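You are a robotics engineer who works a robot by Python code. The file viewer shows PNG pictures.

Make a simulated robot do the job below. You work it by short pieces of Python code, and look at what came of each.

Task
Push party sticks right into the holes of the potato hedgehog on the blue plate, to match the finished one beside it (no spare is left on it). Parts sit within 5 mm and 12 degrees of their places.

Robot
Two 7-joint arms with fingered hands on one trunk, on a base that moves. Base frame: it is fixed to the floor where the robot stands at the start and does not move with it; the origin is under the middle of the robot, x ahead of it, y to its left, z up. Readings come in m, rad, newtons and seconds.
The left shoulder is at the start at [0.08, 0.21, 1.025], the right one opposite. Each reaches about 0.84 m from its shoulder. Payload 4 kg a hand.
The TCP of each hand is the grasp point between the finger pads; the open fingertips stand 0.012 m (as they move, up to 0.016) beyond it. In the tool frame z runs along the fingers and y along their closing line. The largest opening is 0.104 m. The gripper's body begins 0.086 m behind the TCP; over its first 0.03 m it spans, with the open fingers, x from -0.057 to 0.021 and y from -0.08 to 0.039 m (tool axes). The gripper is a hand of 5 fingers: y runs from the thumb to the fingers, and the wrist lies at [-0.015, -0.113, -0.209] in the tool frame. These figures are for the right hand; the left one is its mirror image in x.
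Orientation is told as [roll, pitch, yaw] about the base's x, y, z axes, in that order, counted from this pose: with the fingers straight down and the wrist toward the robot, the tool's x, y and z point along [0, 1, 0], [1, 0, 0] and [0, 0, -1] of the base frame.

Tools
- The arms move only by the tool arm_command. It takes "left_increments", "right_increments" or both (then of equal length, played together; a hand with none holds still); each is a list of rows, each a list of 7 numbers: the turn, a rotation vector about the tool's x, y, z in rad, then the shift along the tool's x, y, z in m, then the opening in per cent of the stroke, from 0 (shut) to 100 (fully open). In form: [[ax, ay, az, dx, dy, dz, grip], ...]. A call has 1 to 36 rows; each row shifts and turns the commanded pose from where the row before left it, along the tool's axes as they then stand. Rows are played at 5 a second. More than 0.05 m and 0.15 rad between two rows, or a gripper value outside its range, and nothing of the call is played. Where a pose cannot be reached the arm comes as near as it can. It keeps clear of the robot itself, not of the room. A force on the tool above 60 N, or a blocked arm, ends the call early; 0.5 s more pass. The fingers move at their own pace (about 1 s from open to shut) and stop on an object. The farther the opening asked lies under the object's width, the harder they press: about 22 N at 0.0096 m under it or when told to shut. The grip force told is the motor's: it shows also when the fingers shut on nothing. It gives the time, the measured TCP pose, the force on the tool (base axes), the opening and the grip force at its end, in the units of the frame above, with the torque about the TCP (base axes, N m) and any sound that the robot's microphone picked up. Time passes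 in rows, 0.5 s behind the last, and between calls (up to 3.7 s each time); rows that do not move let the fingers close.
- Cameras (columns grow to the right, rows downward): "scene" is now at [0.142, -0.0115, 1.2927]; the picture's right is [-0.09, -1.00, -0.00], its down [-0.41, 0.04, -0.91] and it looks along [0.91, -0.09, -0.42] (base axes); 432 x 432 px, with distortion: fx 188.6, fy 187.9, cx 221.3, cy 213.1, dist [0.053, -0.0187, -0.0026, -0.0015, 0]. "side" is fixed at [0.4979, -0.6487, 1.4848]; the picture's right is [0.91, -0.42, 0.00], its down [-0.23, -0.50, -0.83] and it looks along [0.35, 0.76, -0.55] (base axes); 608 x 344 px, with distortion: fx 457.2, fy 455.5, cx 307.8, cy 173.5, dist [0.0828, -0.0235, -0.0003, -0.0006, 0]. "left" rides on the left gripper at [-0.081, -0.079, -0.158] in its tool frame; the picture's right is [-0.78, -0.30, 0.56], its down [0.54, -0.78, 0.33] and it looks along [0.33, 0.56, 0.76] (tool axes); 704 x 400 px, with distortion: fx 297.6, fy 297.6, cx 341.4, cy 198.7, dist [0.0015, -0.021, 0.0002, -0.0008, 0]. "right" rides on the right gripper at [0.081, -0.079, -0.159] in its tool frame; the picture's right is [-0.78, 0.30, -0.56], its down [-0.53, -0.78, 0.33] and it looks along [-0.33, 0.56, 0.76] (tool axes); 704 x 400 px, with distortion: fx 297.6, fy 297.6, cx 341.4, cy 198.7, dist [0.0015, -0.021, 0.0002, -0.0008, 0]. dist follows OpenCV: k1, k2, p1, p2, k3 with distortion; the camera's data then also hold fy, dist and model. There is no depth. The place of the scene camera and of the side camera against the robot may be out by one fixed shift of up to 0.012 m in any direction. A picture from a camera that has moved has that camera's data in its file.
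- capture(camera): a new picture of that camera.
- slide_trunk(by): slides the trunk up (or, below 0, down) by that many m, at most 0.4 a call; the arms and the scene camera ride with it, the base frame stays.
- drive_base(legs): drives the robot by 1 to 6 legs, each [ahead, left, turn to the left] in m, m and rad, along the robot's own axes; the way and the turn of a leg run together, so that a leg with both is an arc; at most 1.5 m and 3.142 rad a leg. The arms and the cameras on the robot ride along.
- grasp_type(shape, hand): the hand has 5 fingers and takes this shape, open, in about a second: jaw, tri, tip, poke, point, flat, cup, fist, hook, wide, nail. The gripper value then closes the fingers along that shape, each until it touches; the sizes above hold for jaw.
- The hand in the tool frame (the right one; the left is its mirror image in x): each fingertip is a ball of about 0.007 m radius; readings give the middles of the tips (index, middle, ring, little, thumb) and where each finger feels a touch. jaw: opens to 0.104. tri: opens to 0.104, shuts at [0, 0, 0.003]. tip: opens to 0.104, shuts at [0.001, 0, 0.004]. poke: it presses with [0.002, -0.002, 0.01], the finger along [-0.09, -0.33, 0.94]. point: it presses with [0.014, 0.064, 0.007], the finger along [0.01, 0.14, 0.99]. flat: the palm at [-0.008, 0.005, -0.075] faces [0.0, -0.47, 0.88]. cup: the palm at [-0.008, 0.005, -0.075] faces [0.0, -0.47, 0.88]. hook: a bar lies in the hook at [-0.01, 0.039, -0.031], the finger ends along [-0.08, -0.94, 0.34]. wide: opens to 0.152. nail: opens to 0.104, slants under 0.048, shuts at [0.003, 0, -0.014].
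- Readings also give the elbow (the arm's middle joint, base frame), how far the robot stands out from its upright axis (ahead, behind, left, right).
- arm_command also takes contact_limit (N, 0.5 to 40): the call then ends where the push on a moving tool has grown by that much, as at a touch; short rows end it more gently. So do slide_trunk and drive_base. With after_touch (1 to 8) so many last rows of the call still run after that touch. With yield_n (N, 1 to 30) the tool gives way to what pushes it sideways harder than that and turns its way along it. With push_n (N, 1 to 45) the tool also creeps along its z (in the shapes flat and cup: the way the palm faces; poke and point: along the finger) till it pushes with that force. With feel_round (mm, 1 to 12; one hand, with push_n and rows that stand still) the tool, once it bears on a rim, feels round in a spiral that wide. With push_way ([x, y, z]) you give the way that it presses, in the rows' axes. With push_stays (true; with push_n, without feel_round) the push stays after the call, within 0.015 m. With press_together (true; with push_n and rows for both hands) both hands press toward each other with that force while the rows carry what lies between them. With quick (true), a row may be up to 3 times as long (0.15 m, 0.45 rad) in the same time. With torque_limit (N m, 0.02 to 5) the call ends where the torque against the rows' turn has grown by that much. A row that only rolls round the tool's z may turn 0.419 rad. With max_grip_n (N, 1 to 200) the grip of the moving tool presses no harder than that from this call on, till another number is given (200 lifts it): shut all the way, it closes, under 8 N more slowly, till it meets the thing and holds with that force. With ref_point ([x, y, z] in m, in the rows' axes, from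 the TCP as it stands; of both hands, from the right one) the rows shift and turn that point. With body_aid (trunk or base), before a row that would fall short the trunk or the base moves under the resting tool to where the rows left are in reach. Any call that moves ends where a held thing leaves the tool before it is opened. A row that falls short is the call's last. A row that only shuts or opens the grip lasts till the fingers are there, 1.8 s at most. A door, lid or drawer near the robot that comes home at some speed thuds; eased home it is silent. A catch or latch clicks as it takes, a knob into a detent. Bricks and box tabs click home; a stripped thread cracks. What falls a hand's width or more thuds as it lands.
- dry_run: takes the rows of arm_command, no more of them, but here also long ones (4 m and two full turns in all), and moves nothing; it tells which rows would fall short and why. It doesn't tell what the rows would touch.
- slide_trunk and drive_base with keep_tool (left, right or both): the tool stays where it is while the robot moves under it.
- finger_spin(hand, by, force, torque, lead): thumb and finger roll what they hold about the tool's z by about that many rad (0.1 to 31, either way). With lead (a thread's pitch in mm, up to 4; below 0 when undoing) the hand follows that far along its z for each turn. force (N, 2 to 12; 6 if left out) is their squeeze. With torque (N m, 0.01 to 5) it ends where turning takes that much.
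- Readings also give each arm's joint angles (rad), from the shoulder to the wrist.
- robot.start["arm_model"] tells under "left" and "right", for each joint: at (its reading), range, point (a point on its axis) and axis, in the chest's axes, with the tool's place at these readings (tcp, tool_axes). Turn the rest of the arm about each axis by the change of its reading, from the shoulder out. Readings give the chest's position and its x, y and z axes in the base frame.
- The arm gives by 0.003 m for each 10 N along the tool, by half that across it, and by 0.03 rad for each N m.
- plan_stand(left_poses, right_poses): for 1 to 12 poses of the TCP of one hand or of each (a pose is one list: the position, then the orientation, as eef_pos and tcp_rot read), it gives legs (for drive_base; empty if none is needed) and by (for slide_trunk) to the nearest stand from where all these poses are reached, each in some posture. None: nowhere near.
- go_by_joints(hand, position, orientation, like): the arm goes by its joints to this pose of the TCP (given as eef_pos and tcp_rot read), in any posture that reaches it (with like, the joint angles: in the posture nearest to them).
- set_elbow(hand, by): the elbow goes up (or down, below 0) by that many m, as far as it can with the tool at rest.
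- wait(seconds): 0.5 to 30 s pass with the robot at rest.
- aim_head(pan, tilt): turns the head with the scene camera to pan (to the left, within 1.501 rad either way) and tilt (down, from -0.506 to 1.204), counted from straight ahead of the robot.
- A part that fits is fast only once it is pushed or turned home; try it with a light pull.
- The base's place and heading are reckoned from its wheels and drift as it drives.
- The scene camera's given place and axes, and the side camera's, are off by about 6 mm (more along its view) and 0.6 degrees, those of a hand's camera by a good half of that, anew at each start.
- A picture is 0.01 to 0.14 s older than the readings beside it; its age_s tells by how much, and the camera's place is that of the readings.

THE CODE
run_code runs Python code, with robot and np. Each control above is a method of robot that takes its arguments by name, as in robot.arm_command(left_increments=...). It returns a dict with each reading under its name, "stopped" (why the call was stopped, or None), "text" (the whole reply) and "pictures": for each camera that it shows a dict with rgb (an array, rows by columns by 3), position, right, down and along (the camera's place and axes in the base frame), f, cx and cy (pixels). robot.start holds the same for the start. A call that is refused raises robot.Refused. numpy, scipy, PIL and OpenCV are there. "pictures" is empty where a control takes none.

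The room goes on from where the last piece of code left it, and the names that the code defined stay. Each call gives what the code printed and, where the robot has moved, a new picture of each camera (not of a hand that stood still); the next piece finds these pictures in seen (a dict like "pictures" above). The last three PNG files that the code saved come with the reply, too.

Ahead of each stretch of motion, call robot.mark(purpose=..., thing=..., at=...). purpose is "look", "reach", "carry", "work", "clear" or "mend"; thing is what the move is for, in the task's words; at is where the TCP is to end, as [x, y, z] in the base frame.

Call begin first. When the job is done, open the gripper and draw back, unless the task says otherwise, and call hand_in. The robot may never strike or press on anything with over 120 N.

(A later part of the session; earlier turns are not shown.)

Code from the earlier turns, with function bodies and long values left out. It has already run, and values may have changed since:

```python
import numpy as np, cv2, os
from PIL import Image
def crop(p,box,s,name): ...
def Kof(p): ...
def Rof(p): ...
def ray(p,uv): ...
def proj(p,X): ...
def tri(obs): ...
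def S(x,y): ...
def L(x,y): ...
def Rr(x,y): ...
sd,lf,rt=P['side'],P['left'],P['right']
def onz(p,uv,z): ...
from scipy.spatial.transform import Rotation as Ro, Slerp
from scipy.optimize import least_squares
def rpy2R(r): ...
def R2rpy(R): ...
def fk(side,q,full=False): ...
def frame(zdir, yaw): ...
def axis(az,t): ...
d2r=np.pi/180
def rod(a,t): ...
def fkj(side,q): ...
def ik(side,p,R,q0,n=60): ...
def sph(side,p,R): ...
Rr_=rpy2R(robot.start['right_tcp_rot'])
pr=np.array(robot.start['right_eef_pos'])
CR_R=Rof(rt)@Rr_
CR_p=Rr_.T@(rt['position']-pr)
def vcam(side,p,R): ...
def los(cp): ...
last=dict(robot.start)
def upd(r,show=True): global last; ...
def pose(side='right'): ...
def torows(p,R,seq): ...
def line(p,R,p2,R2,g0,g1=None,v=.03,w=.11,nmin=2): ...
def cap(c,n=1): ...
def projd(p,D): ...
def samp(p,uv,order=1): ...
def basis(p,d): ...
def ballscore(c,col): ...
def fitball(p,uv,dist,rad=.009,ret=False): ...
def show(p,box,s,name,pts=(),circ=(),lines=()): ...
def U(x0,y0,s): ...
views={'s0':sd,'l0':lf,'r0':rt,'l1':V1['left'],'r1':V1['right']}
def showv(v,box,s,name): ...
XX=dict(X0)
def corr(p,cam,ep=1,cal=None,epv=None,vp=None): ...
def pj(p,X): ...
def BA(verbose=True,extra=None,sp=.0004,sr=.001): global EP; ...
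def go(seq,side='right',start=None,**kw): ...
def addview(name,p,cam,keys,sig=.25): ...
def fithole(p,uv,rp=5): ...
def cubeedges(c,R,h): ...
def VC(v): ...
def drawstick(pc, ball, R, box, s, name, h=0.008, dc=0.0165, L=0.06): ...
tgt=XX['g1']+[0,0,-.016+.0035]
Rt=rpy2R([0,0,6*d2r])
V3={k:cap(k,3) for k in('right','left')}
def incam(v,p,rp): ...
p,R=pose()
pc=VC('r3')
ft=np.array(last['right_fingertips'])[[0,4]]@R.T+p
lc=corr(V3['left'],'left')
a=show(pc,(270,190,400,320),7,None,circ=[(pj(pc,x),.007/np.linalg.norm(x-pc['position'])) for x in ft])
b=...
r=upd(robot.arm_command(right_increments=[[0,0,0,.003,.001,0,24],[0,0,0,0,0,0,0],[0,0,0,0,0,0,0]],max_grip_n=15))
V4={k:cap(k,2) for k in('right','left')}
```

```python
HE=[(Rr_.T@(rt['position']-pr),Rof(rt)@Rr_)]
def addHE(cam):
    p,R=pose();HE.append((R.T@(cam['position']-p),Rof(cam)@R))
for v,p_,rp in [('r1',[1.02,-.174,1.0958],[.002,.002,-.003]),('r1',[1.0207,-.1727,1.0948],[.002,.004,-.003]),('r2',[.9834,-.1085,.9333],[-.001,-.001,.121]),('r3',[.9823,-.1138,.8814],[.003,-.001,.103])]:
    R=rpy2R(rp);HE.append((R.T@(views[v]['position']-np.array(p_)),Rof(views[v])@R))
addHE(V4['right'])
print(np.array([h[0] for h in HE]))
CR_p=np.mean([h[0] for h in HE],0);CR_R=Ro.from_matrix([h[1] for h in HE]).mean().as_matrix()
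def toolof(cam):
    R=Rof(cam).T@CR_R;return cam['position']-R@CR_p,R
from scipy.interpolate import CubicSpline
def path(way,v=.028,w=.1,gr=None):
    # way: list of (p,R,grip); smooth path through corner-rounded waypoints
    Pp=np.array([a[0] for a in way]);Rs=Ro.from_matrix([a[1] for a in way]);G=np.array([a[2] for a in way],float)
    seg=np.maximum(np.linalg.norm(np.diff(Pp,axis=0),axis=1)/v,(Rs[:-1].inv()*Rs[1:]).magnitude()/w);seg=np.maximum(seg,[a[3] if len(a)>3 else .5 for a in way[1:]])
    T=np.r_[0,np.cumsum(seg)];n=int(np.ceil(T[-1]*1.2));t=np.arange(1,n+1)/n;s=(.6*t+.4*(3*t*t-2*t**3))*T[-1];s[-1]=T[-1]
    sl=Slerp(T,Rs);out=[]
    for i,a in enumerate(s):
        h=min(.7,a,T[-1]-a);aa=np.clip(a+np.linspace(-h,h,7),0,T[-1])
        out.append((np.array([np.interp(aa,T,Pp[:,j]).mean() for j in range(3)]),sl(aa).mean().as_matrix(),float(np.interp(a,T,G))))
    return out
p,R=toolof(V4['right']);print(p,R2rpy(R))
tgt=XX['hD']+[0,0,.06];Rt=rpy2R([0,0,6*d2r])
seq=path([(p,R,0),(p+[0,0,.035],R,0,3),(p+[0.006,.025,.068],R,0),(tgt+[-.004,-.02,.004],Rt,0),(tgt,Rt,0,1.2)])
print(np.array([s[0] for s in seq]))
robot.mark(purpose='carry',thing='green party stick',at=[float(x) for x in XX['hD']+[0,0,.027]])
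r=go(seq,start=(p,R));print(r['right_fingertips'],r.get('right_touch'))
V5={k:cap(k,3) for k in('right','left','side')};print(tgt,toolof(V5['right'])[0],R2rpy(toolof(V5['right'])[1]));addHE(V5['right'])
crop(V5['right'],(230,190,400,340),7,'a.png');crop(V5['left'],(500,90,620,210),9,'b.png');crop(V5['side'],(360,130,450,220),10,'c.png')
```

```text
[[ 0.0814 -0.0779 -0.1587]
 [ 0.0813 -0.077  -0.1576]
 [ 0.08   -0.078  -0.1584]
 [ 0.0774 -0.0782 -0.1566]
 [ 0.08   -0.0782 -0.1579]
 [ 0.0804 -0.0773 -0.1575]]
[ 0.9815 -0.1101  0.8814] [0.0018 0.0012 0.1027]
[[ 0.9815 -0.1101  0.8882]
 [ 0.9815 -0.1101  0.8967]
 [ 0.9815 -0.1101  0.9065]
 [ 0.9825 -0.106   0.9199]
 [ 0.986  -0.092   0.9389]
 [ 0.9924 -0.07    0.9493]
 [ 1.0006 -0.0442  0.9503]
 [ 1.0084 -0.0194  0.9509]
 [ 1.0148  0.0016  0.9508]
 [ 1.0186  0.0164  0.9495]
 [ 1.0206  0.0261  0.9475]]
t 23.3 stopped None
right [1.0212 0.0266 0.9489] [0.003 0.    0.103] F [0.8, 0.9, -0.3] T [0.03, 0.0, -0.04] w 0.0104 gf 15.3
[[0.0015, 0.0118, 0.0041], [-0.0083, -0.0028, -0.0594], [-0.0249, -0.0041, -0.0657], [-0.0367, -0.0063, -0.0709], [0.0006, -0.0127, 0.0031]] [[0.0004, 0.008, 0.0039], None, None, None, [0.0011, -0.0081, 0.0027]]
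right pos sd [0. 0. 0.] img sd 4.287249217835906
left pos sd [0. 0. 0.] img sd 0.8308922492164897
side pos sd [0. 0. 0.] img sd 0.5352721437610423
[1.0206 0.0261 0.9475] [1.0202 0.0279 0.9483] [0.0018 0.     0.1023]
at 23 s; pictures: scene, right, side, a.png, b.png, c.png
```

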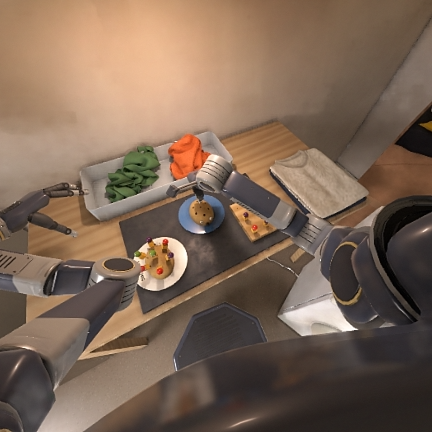

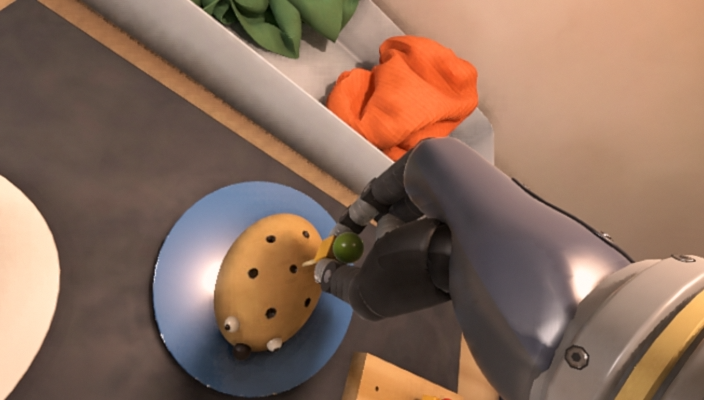

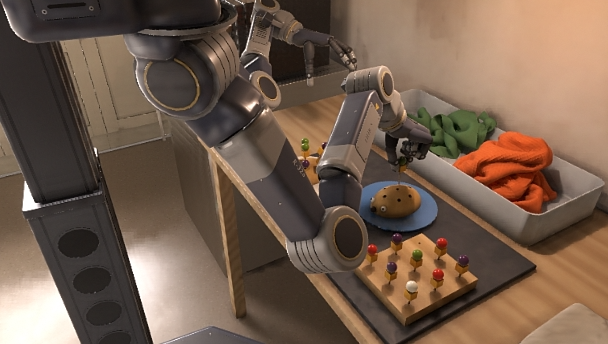

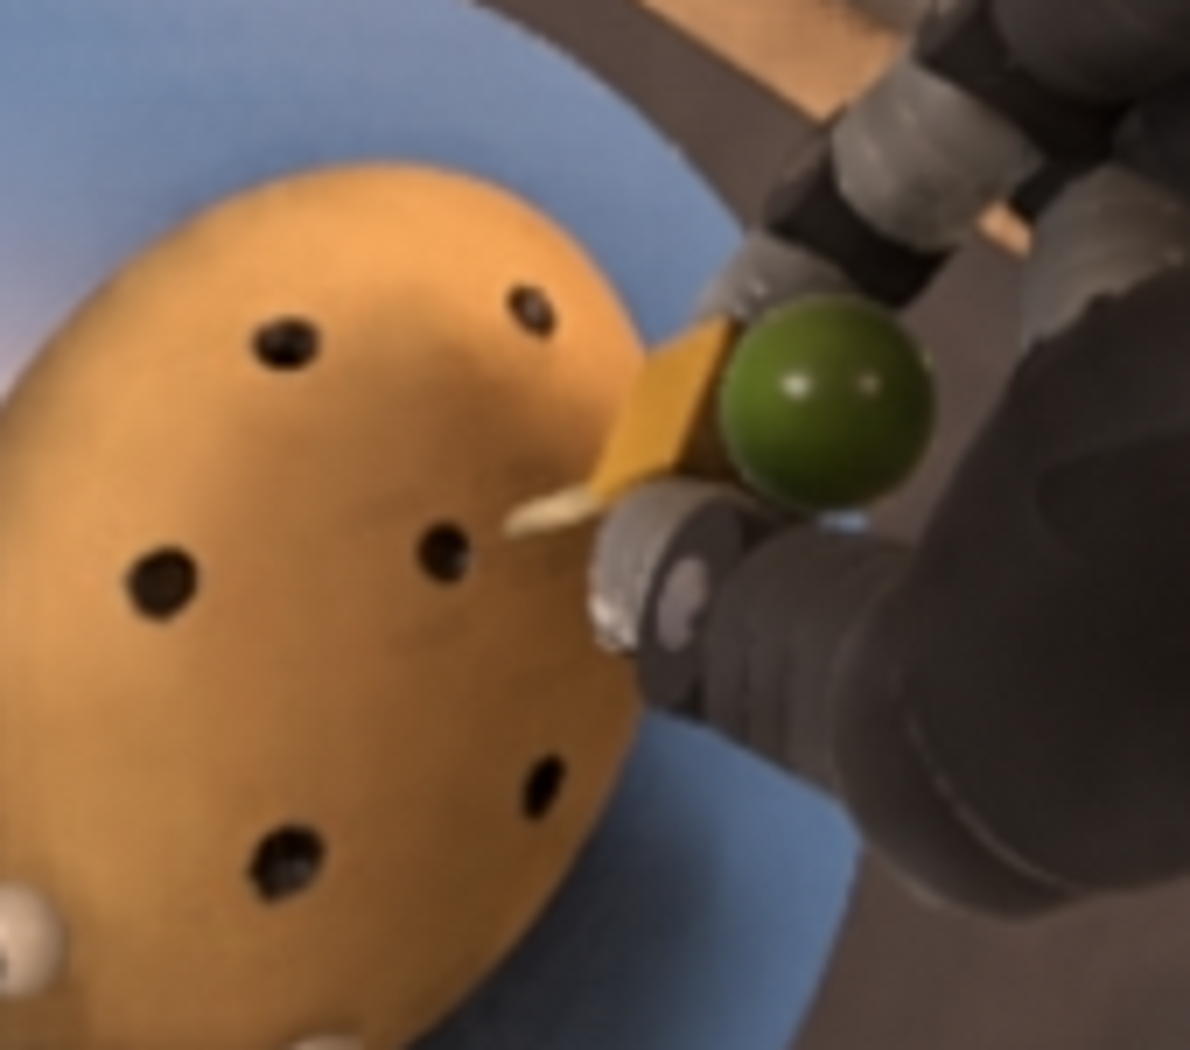

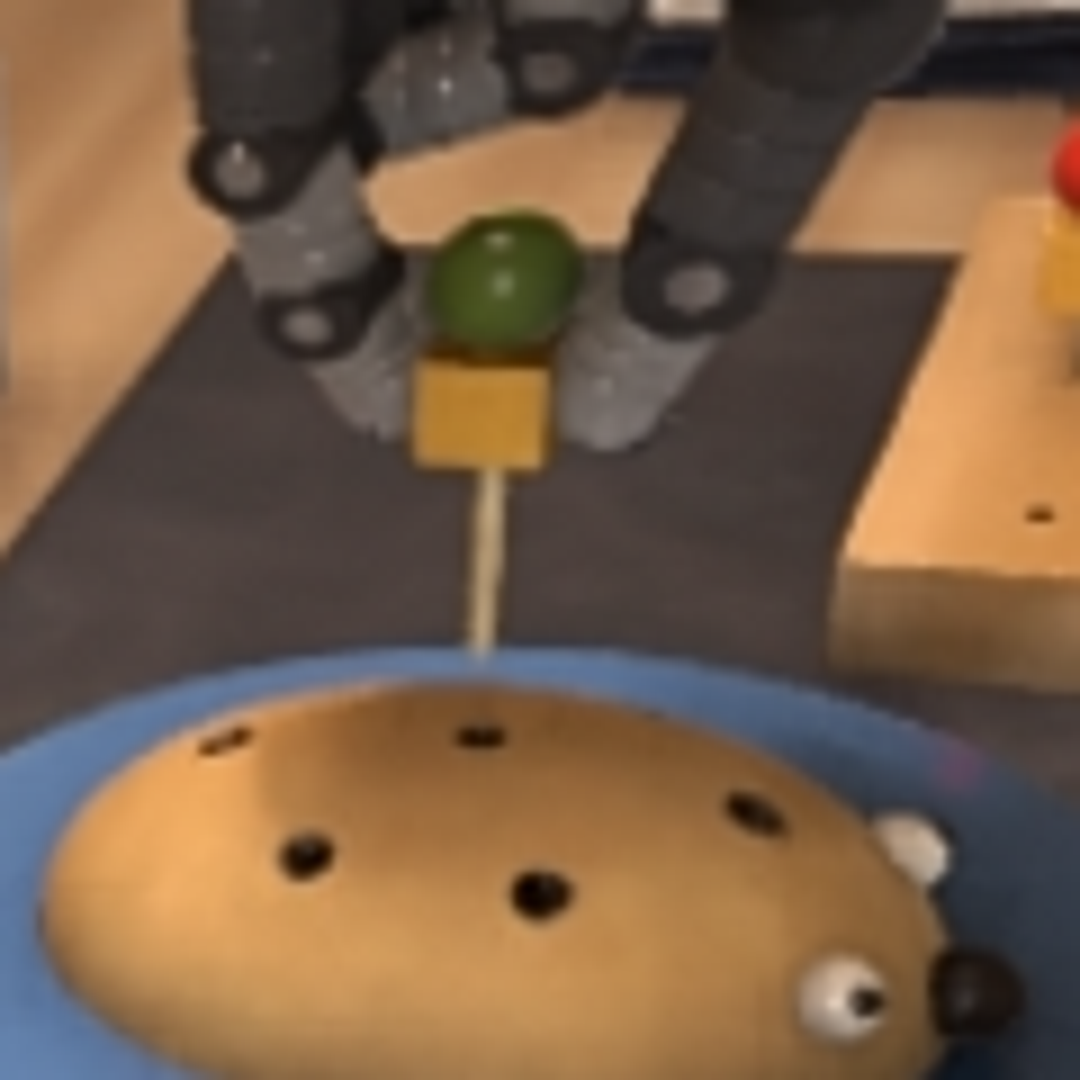

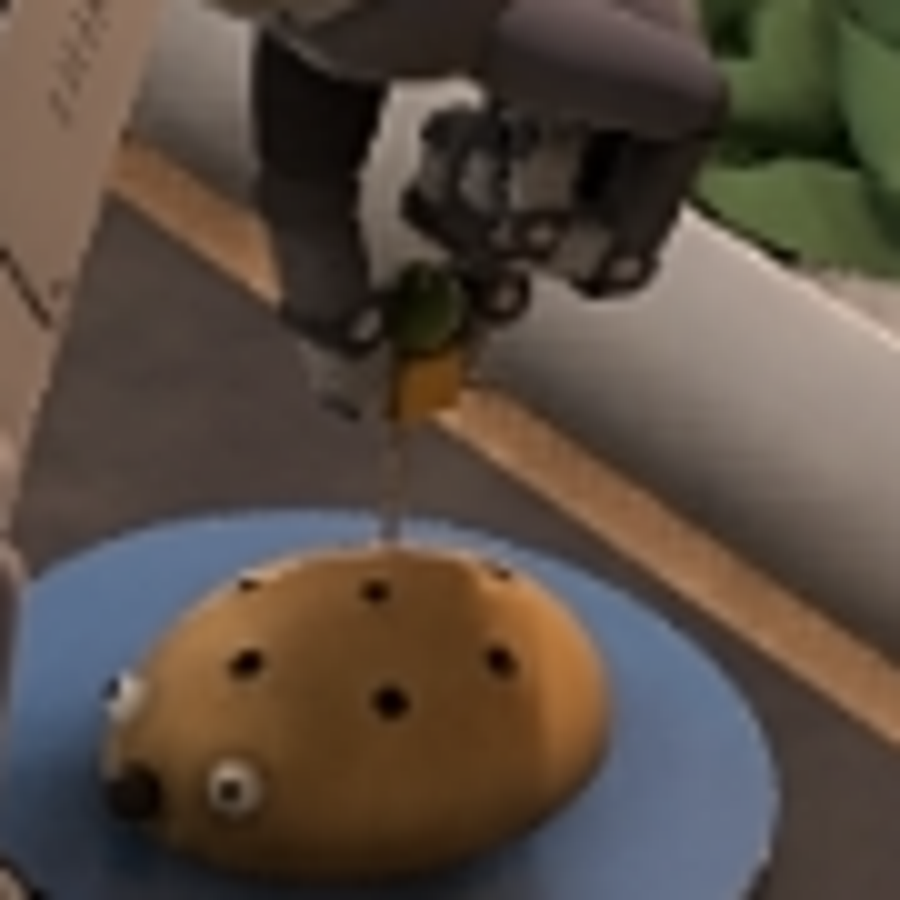

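```python
addview('r5',V5['right'],'right',['hA','hB','hD','hE','hF','hG'])
addview('l5',V5['left'],'left',['hA','hD','hE','hF','hG','mP1','mR1','mG1','mG2','mR3','p1','g2','r2'])
addview('s5',V5['side'],'side',['hA','hB','hC','hD','p1','g2','r2','p2','p3','r3','w','r1'],.35)
SD=BA(2,sp=.0006,sr=.0015)
rc,lc,sc_=VC('r5'),VC('l5'),VC('s5')
p,R=toolof(V5['right'])
tip,e=tri([(rc,U(230,190,7)(504,526)),(lc,U(500,90,9)(481,662))]);print('tip',tip,e,tri([(rc,U(230,190,7)(504,526)),(lc,U(500,90,9)(481,662)),(sc_,U(360,130,10)(387,545))]))
b1=fitball(rc,U(230,190,7)(828,402),.18);b2=fitball(lc,U(500,90,9)(505,280),.46)
ball,e=tri([(rc,b1[0]),(lc,b2[0])]);print('ball',ball,e,b1,b2,b1[1]*np.linalg.norm(ball-rc['position']))
print('len',np.linalg.norm(tip-ball),'dir',(tip-ball)/np.linalg.norm(tip-ball),'tool',R.T@(tip-p),R.T@(ball-p),'hole',XX['hD'])
a=show(rc,(285,245,335,285),18,None,[pj(rc,tip),pj(rc,XX['hD'])]);b=show(lc,(535,140,575,180),18,None,[pj(lc,tip),pj(lc,XX['hD'])])
Image.fromarray(np.hstack([a,b])).save('a.png')
```

```text
hA [-1.8  0.1] 5.33 0 | hB [-1.6 -0.2] 3.84 0 | hD [-1.8 -0.6] 4.16 0 | hE [-1.7 -0.4] 5.14 0 | hF [-1.5 -0.5] 4.35 0 | hG [-1.4 -0.3] 3.45 0 | 
hA [-1.4  0.3] 2.43 0 | hD [-1.4  0.4] 1.79 0 | hE [-1.6  0.4] 2.7 0 | hF [-1.4  0.3] 2.5 0 | hG [-1.   0.1] 1.1 0 | mP1 [-2.3  0.4] 9.11 0.13 | mR1 [-2.4  0.2] 9.21 0.23 | mG1 [-2.9  0.5] 9.45 0.18 | mG2 [-2.9  0.3] 9.07 0.09 | mR3 [-2.6  0.6] 9.03 0.1 | p1 [-1.5  0.4] 8.89 0.05 | g2 [-0.9 -0.5] 10.3 0.26 | r2 [-1.4  0.6] 8.82 0.1 | 
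hA [-0.   0.1] 1.41 0 | hB [-0.1 -0. ] 1.55 0 | hC [-0.2  0.1] 1.25 0 | hD [-0.1  0.1] 1.09 0 | p1 [0.  0.9] 10.93 0.28 | g2 [-0.1  0.1] 9.09 0.16 | r2 [-0.9  1.2] 9.95 0.2 | p2 [0.  0.2] 8.54 0.21 | p3 [-0.3  2.2] 8.41 0.26 | r3 [-0.1  0.3] 8.98 0.17 | w [-0.1  0.3] 9.68 0.11 | r1 [ 0.4 -0.3] 8.87 0.23 | 
left [-2.2554  1.095   0.7142  2.2475 -3.6919 -1.271 ] +- [1.8 1.7 1.5 3.  2.4 2.3]
right [ 1.2952  0.4415  1.5385 -0.1671 -2.6884  1.1008] +- [1.6 1.7 1.5 2.3 2.6 2.1]
side [-4.7236 -3.0845  3.2488  9.3949  4.4183 10.3729] +- [3.5 4.  3.6 3.5 3.2 3.8]
EP [ 0.0028 -0.0046  0.0004  0.0068] cost 77.40104141900694 232
s0 rms 0.2 {} [0. 0. 0. 0. 0. 0.]
l0 rms 0.26 {'mG2': [-0.2, 1.2]} [ 0.1  0.3  0.2 -0.1 -0.7  2. ]
r0 rms 0.21 {} [-0.1 -0.3 -0.1 -0.2  0.6 -1.6]
l1 rms 0.17 {} [ 0.2  0.1 -0.2  0.7 -0.6 -1. ]
r1 rms 0.21 {} [ 0.5 -0.3 -0.2 -0.4 -1.3  0.3]
r2 rms 0.21 {} [-0.4  0.9  0.9  0.   0.1  1.7]
l2 rms 0.21 {'g2': [0.6, -0.8]} [ 0.4  0.4 -0.3 -0.1  0.  -1.2]
r3 rms 0.13 {} [-0.2  0.1 -0.5  1.   0.7 -0.4]
r5 rms 0.12 {} [ 0.3 -0.5 -0.  -0.8 -0.3  0.1]
l5 rms 0.15 {} [-0.8 -0.7  0.3  0.4  0.5  0.1]
s5 rms 0.42 {'p3': [0.1, -1.6], 'r2': [0.7, -0.7]} [0. 0. 0. 0. 0. 0.]
tip [1.0218 0.0262 0.8995] [0.3, 0.3] (array([1.0218, 0.0261, 0.8995]), [0.3, 0.3, 0.0])
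ball [1.0228 0.0267 0.9597] [0.4, 0.4] (array([346.8608, 246.4728]), np.float64(0.05329097064068126), 0.6062053210810268) (array([554.9283, 121.987 ]), np.float64(0.022312184055210918), 0.20461204336561778) 0.009792993093320905
len 0.06021926735804752 dir [-0.0178 -0.0093 -0.9998] tool [-0.0019  0.0014  0.0487] [-0.0014  0.0025 -0.0115] hole [1.0208 0.0263 0.8864]
at 23 s; pictures: a.png
```

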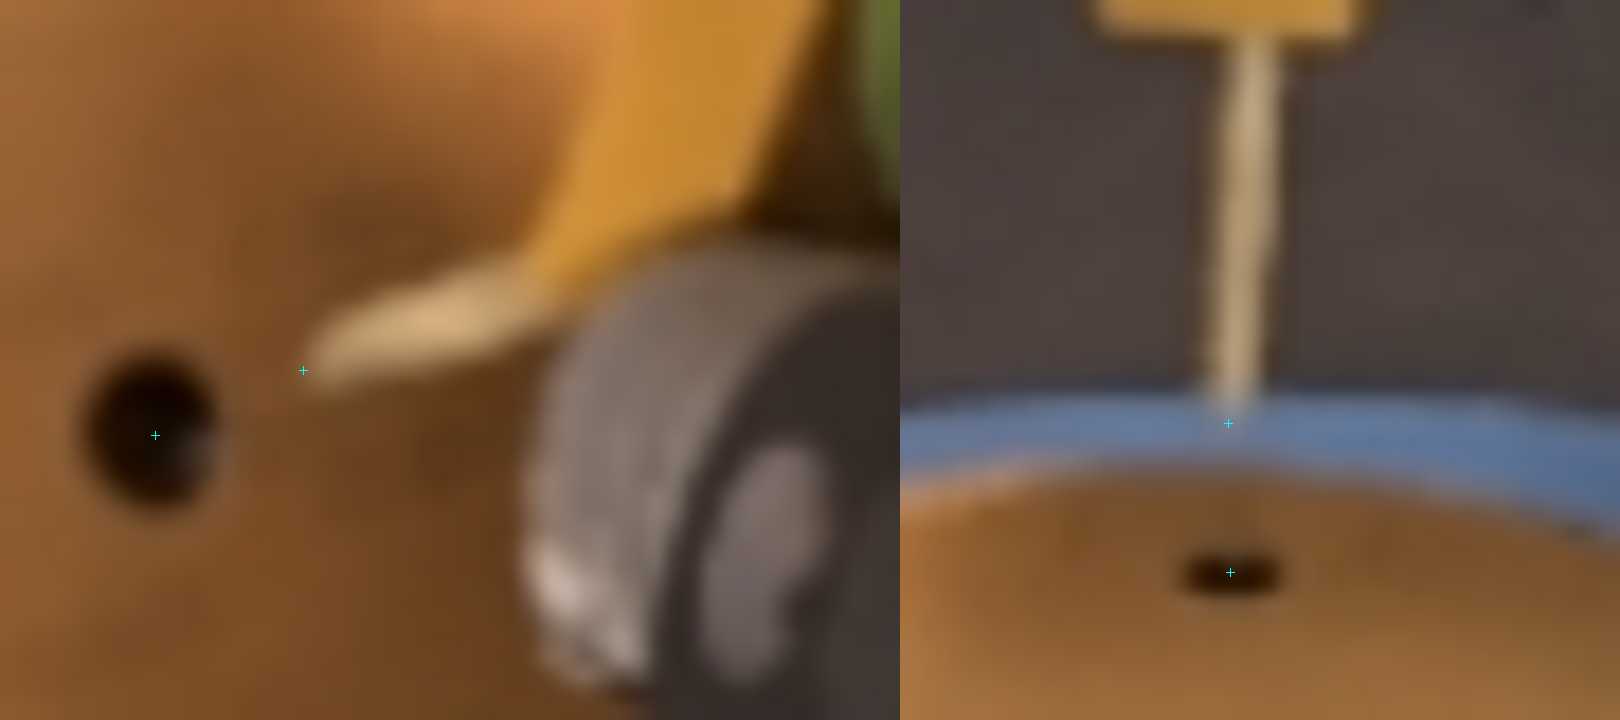

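```python
def shifts(R,ds,g=0): return [[0,0,0,*[float(x) for x in R.T@np.array(d,float)],g] for d in ds]
robot.mark(purpose='work',thing='green party stick',at=[float(x) for x in p+XX['hD']-tip+[0,0,-.02]])
r=upd(robot.arm_command(right_increments=shifts(R,[[-.001,0,-.004],[0,0,-.005],[0,0,-.004],[0,0,-.003],[0,0,-.003],[0,0,-.003]]),contact_limit=3))
print(r['right_fingertips'],r.get('right_touch'))
def look(n=2,cams=('right','left')):
    V={k:cap(k,1) for k in cams}
    if n>1:
        for k in cams:
            ps=[V[k]]+[cap(k,1) for i in range(n-1)];V[k]=dict(ps[-1]);V[k]['rgb']=(np.mean([x['rgb'].astype(float) for x in ps],0)+.5).astype(np.uint8)
    a=show(V['right'],(230,190,400,340),6,None);b=show(V['left'],(490,110,630,222),8,None)
    Image.fromarray(np.hstack([a[:896],b])).save('a.png');print('tool',toolof(V['right'])[0],R2rpy(toolof(V['right'])[1]));return V
V6=look()
```

```text
t 24.8 stopped None
right [1.0194 0.0262 0.9248] [0.003 0.    0.103] F [0.5, 1.4, -0.1] T [0.01, -0.02, 0.05] w 0.0104 gf 15.0
[[0.0015, 0.0118, 0.0041], [-0.0083, -0.0028, -0.0594], [-0.0249, -0.0041, -0.0657], [-0.0367, -0.0063, -0.0709], [0.0006, -0.0127, 0.0031]] [[0.001, 0.0084, 0.0042], None, None, None, [0.0008, -0.0076, 0.0037]]
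tool [1.0192 0.0266 0.9275] [ 0.0006 -0.0005  0.103 ]
at 25 s; pictures: scene, right, side
```

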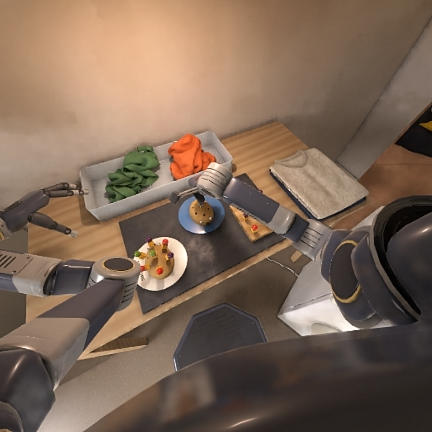

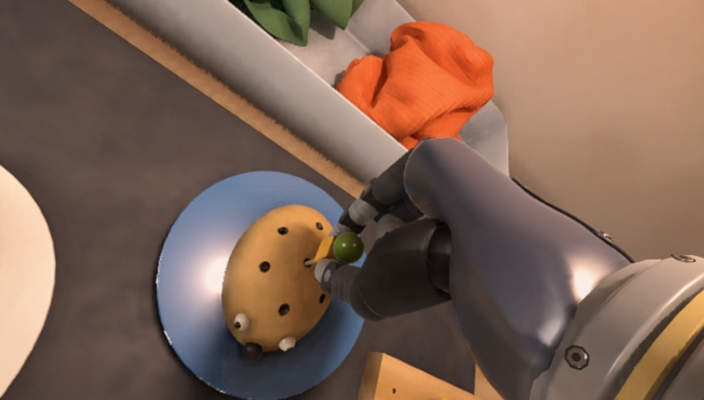

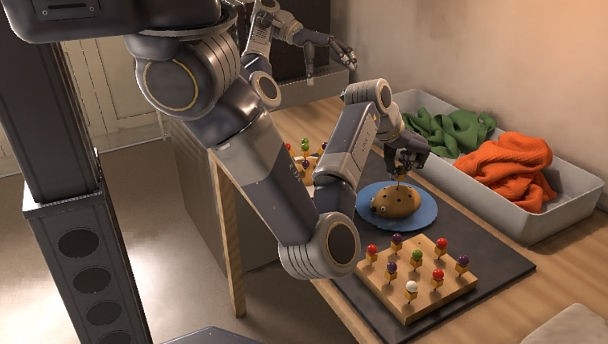

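View /workdir/runs/start0/a.png

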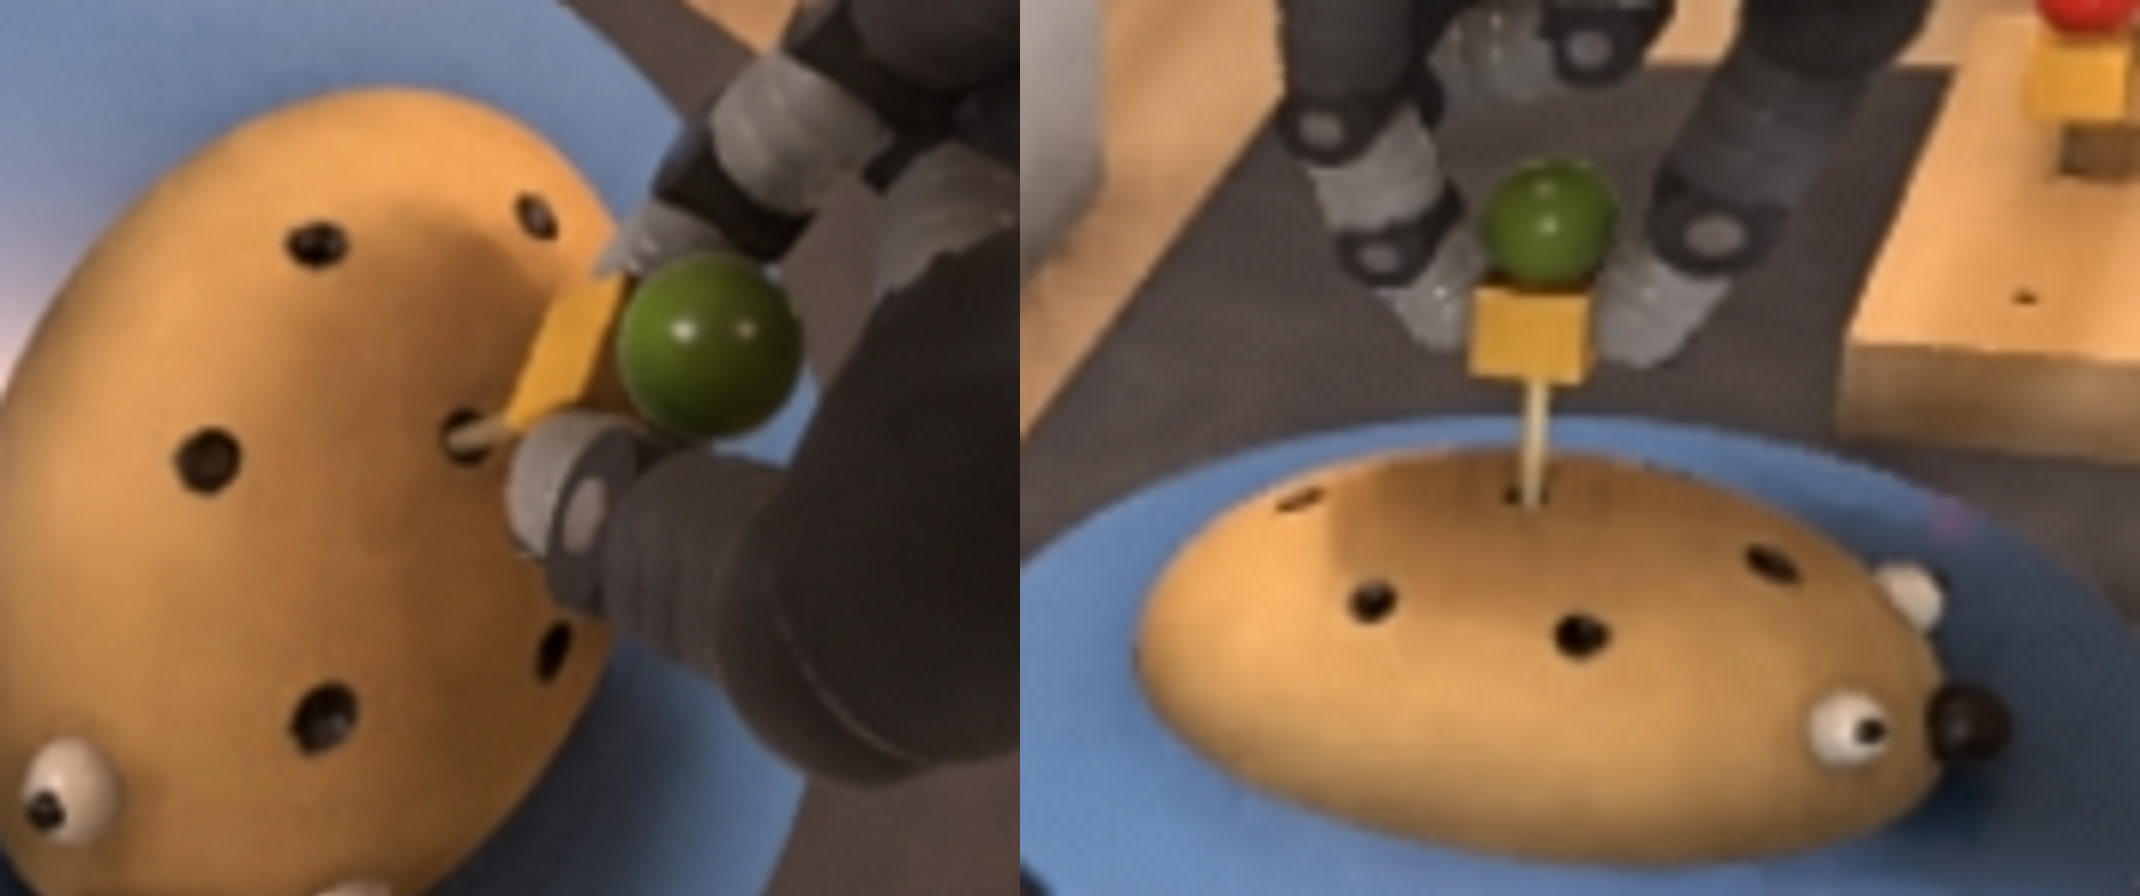

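```python
def look(n=2,cams=('right','left')):
    V={}
    for k in cams:
        ps=[cap(k,1) for i in range(n)];V[k]=dict(ps[-1]);V[k]['rgb']=(np.mean([x['rgb'].astype(float) for x in ps],0)+.5).astype(np.uint8)
    a=show(V['right'],(220,180,400,348),5,None);b=show(V['left'],(490,105,630,225),7,None)
    Image.fromarray(np.hstack([a,b])).save('a.png');print('tool',toolof(V['right'])[0],R2rpy(toolof(V['right'])[1]));return V
r=upd(robot.arm_command(right_increments=shifts(R,[[0.0003,0,-.003],[0,0,-.003],[0,0,-.003],[0,0,-.002],[0,0,-.002],[0,0,-.002],[0,0,-.001]]),contact_limit=8));print(r['text'])
V7=look()
```

```text
t 26.4 stopped None
right [1.0191 0.0266 0.9137] [ 0.003 -0.003  0.106] F [-0.5, -0.1, 6.9] T [0.0, 0.01, -0.01] w 0.0109 gf 15.3
time: 26.4
left_eef_pos: [1.0169, 0.3592, 1.032]
left_tcp_rot: [-0.403, -0.424, -0.504]
left_force: [0.2, -0.2, 0.0]
left_ft_torque: [-0.02, 0.02, 0.05]
left_width: 0.1037
left_finger_force: 0.0
left_shape: jaw
left_fingertips: [[-0.0057, 0.0581, 0.0025], [0.011, 0.0589, 0.0041], [0.0285, 0.059, 0.0005], [0.0437, 0.0568, -0.0187], [-0.0008, -0.059, 0.0016]]
left_joint angles: [-0.171, 0.75, 1.124, 1.59, 0.527, -2.018, -1.011]
left_elbow: [0.7828, 0.2804, 1.0512]
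right_eef_pos: [1.0191, 0.0266, 0.9137]
right_tcp_rot: [0.003, -0.003, 0.106]
right_force: [-0.5, -0.1, 6.9]
right_ft_torque: [0.0, 0.01, -0.01]
right_width: 0.0109
right_finger_force: 15.3
right_shape: tip
right_fingertips: [[0.0015, 0.0118, 0.0041], [-0.0083, -0.0028, -0.0594], [-0.0249, -0.0041, -0.0657], [-0.0367, -0.0063, -0.0709], [0.0006, -0.0127, 0.0031]]
right_touch: [[0.0007, 0.0082, 0.0037], -, -, -, [0.0013, -0.008, 0.0028]]
right_joint angles: [0.637, 0.588, -1.264, 1.709, 0.201, -1.325, 0.639]
right_elbow: [0.7052, -0.2014, 1.024]
right joints allow a turn about the tool's z of: [1.222, -3.316]
trunk travel left (down, up): [-0.65, 0.19]
robot x, y, heading: [0.5102, 0.1211, -0.004]
stands out: [0.587, 0.27, 0.471, 0.393]
chest position: [0.51, 0.1207, 1.2752]
chest axes: [[1.0, -0.0031, -0.0017], [0.0031, 1.0, -0.0003], [0.0017, 0.0003, 1.0]]
head pan, tilt: [-0.351, 1.0]
tool [1.019  0.0277 0.9132] [ 0.0021 -0.0038  0.1033]
at 26 s; pictures: scene, right, side, a.png
```

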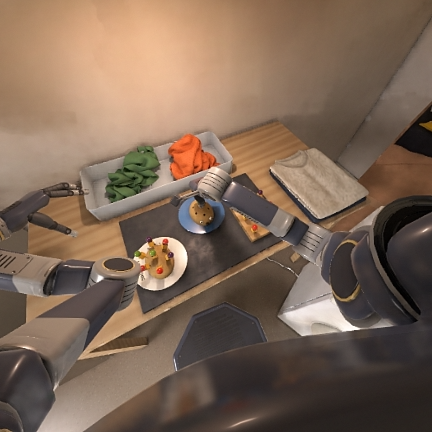

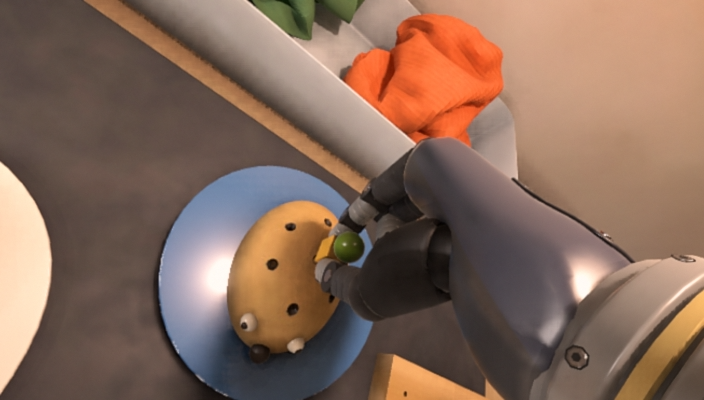

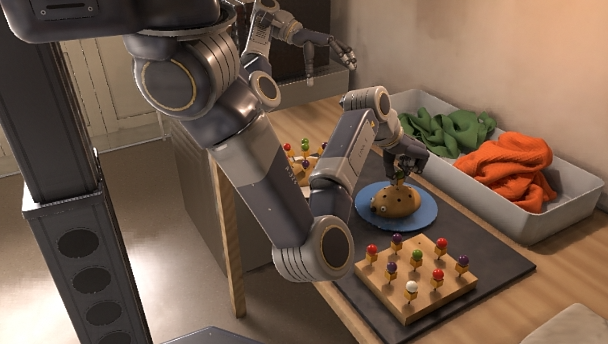

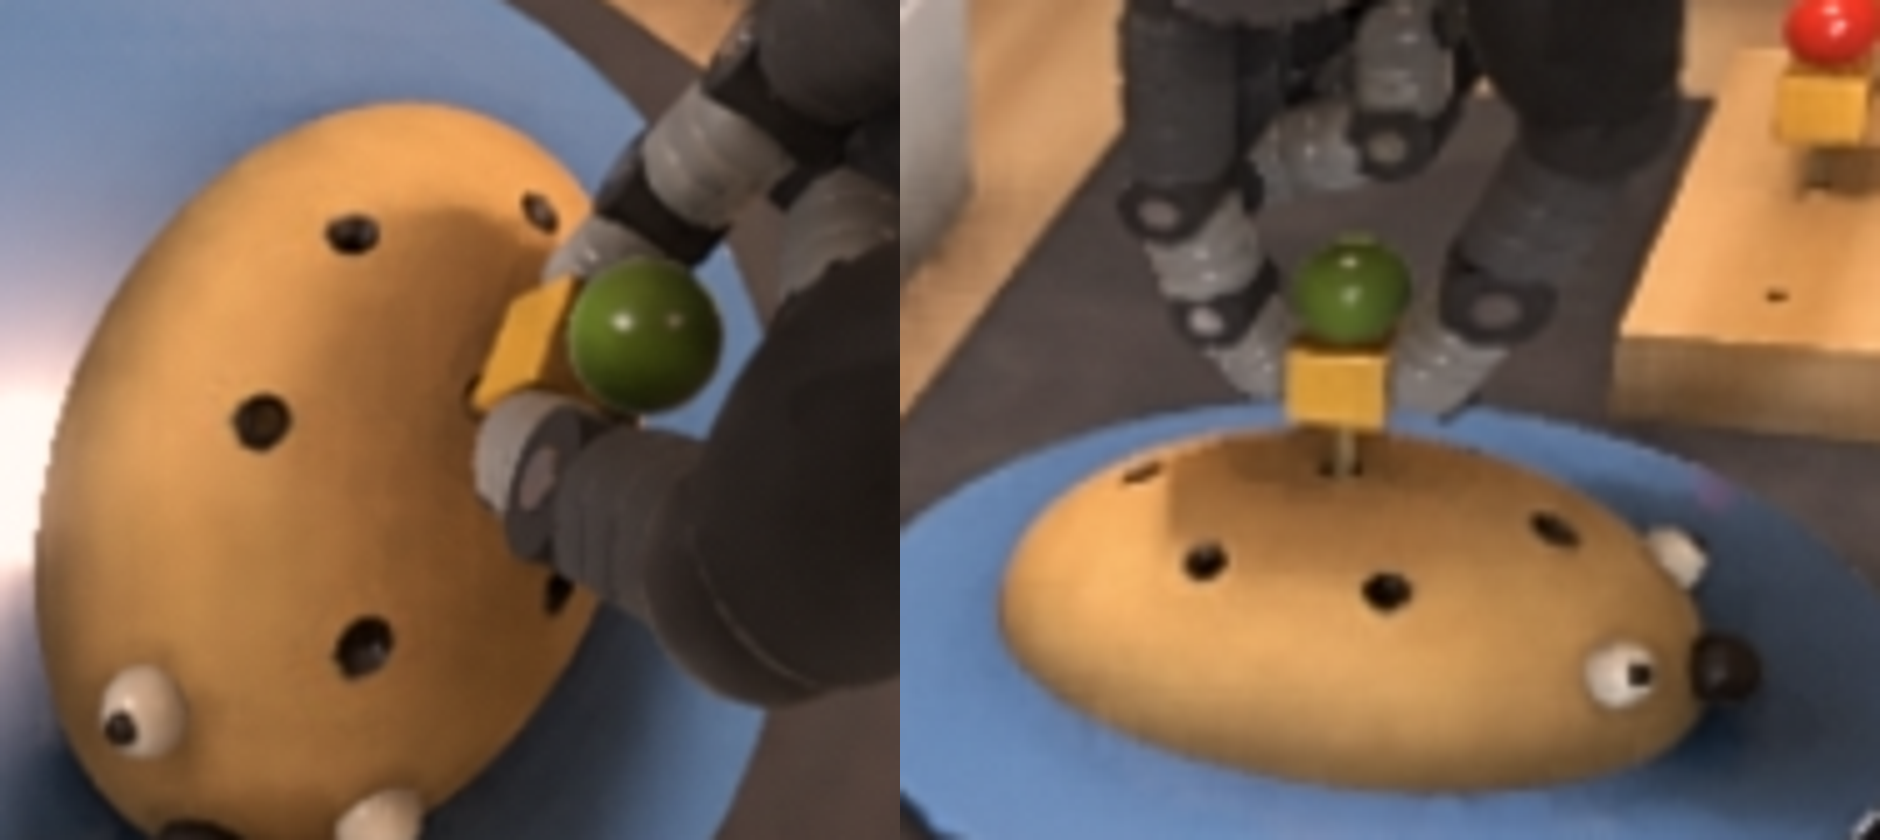

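```python
def refpose(p,cam,keys,extra=()):
    # refine this picture's pose on the known holes (small prior)
    pc=corr(p,cam);obs=[]
    for k in keys:
        uv=pj(pc,XX[k]);D=np.linalg.norm(XX[k]-pc['position'])
        q,a=fithole(p,uv,.0034/D*p['f']*1.75) if k[0]=='h' else fitball(p,uv,D)[:2]
        if a>0: obs.append((k,q))
    def f(x):
        c_=corr(p,cam,vp=x);return np.r_[x/np.r_[[.001]*3,[.002]*3],np.concatenate([(pj(c_,XX[k])-q)/.2 for k,q in obs])]
    s=least_squares(f,np.zeros(6),loss='soft_l1',f_scale=2,x_scale=.001)
    print(cam,'pose fix',(s.x*1000).round(1),{k:float(np.linalg.norm(s.fun[6+2*i:8+2*i])*.2).__round__(1) for i,(k,q) in enumerate(obs)})
    return corr(p,cam,vp=s.x)
rc=refpose(V7['right'],'right',['hA','hE','hF','hG']);lc=refpose(V7['left'],'left',['hA','hE','hF','hG','mG1','mP1','mG2'])
b1=fitball(rc,U(220,180,5)(646,335),.18,.0095);b2=fitball(lc,U(490,105,7)(1352-900,290),.46,.0095)
ball,e=tri([(rc,b1[0]),(lc,b2[0])]);print(ball,e,ball-XX['hD'],'model',XX['mG1'])
print({k:XX[k] for k in XX if k[0] in 'hm'})
```

```text
right pose fix [ 0.3 -0.1 -0.7 -0.1 -0.1 -0.2] {'hA': 0.2, 'hE': 0.2, 'hF': 0.1, 'hG': 0.1}
left pose fix [ 0.5 -0.5  0.3 -0.8 -0.1  0.8] {'hA': 0.2, 'hE': 0.1, 'hF': 0.1, 'hG': 0.2, 'mG1': 0.1, 'mP1': 0.0, 'mG2': 0.1}
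[1.0225 0.0267 0.9241] [0.0, 0.0] [0.0016 0.0004 0.0377] model [0.8815 0.2183 0.926 ]
{'hA': array([0.9861, 0.0231, 0.8792]), 'hB': array([ 1.0079, -0.0004,  0.8781]), 'hC': array([1.0382, 0.0023, 0.8783]), 'hD': array([1.0208, 0.0263, 0.8864]), 'hE': array([1.0034, 0.0501, 0.878 ]), 'hG': array([1.0556, 0.0295, 0.8793]), 'mR1': array([0.9126, 0.177 , 0.9121]), 'mP1': array([0.939 , 0.2249, 0.9111]), 'mP2': array([0.8609, 0.1704, 0.911 ]), 'mG1': array([0.8815, 0.2183, 0.926 ]), 'mG2': array([0.9022, 0.2644, 0.9097]), 'mR2': array([0.8246, 0.2109, 0.9112]), 'hF': array([1.0336, 0.0529, 0.878 ]), 'mR3': array([0.8508, 0.2589, 0.9104])}
at 26 s; pictures: none, as the robot has not moved
```

```python
r=upd(robot.arm_command(right_increments=shifts(R,[[0,0,.002],[0,0,.0017],[0,0,0],[0,0,0],[0,0,0]])));print(r['right_mean force'])
V8=look()
rc=refpose(V8['right'],'right',['hA','hE','hF','hG']);lc=refpose(V8['left'],'left',['hA','hE','hF','hG','mG1','mP1','mG2'])
b1=fitball(rc,b1[0],.18,.0095);b2=fitball(lc,b2[0],.46,.0095)
ball,e=tri([(rc,b1[0]),(lc,b2[0])]);print(ball,e,ball-XX['hD'])
```

```text
t 27.6 stopped None
right [1.0191 0.0263 0.9142] [0.002 0.    0.103] F [-0.1, -0.1, 2.5] T [0.0, 0.03, -0.03] w 0.0109 gf 14.9
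[-0.1, -0.26, 2.29]
tool [1.0191 0.0268 0.9133] [0.0016 0.0006 0.1042]
right pose fix [ 0.2  0.5 -0.5  0.3 -0.2 -0.4] {'hA': 0.2, 'hE': 0.2, 'hF': 0.0, 'hG': 0.1}
left pose fix [ 0.1  0.5 -0.1 -0.3 -0.5  1.4] {'hA': 0.2, 'hE': 0.1, 'hF': 0.0, 'hG': 0.0, 'mG1': 0.0, 'mP1': 0.1, 'mG2': 0.0}
[1.0216 0.0268 0.9245] [0.4, 0.4] [0.0007 0.0005 0.0381]
at 28 s; pictures: scene, side, a.png
```

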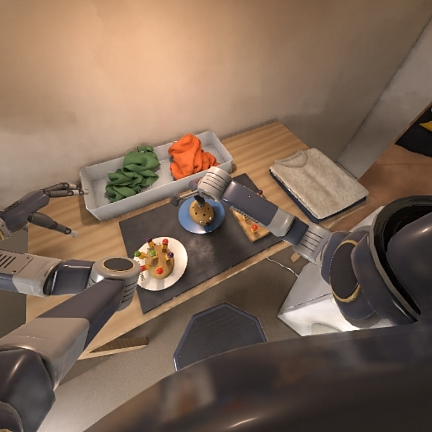

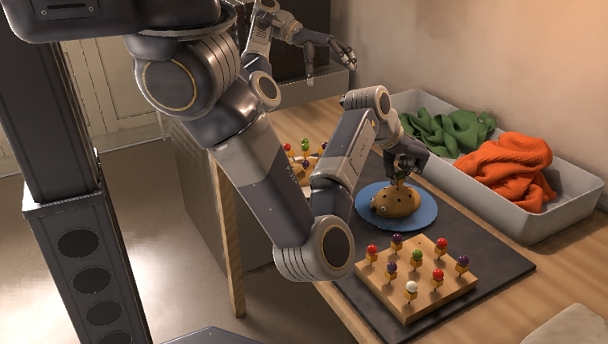

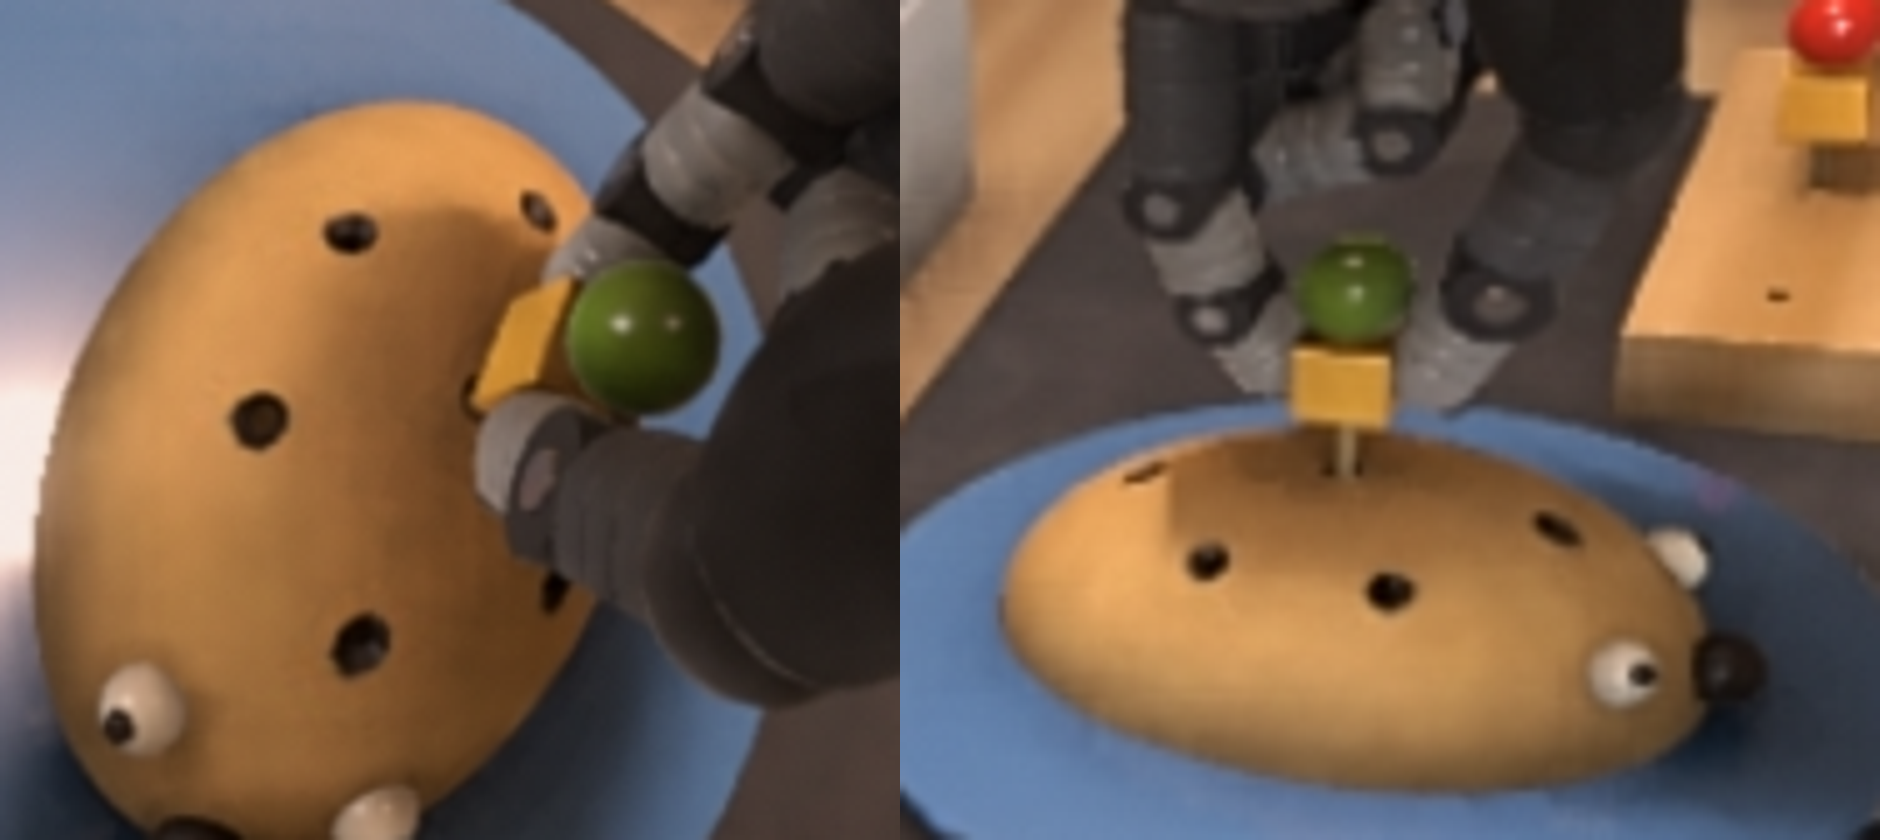

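```python
r=upd(robot.arm_command(right_increments=shifts(R,[[0,0,.0017],[0,0,.0015],[0,0,0],[0,0,0],[0,0,0]])));print(r['right_mean force'])
V8=look()
rc=refpose(V8['right'],'right',['hA','hE','hF','hG']);lc=refpose(V8['left'],'left',['hA','hE','hF','hG','mG1','mP1','mG2'])
b1=fitball(rc,b1[0],.18,.0095);b2=fitball(lc,b2[0],.46,.0095)
ball,e=tri([(rc,b1[0]),(lc,b2[0])]);print(ball,e,ball-XX['hD'])
```

```text
t 28.6 stopped None
right [1.0202 0.0262 0.9165] [0.002 0.    0.103] F [1.2, 0.7, -0.6] T [0.04, 0.01, -0.02] w 0.0102 gf 15.0
[0.09, 0.18, 0.16]
tool [1.0177 0.0272 0.9162] [ 0.0017 -0.0002  0.104 ]
right pose fix [ 1.3  0.2 -0.2 -0.  -0.7  0. ] {'hA': 0.2, 'hE': 0.2, 'hF': 0.1, 'hG': 0.1}
left pose fix [ 0.2  0.6  0.2  0.1 -0.2  2. ] {'hA': 0.1, 'hE': 0.2, 'hF': 0.1, 'hG': 0.6, 'mG1': 0.1, 'mP1': 0.0, 'mG2': 0.0}
[1.0209 0.0259 0.9276] [0.2, 0.2] [ 0.0001 -0.0004  0.0412]
at 29 s; pictures: scene, right, side, a.png
```

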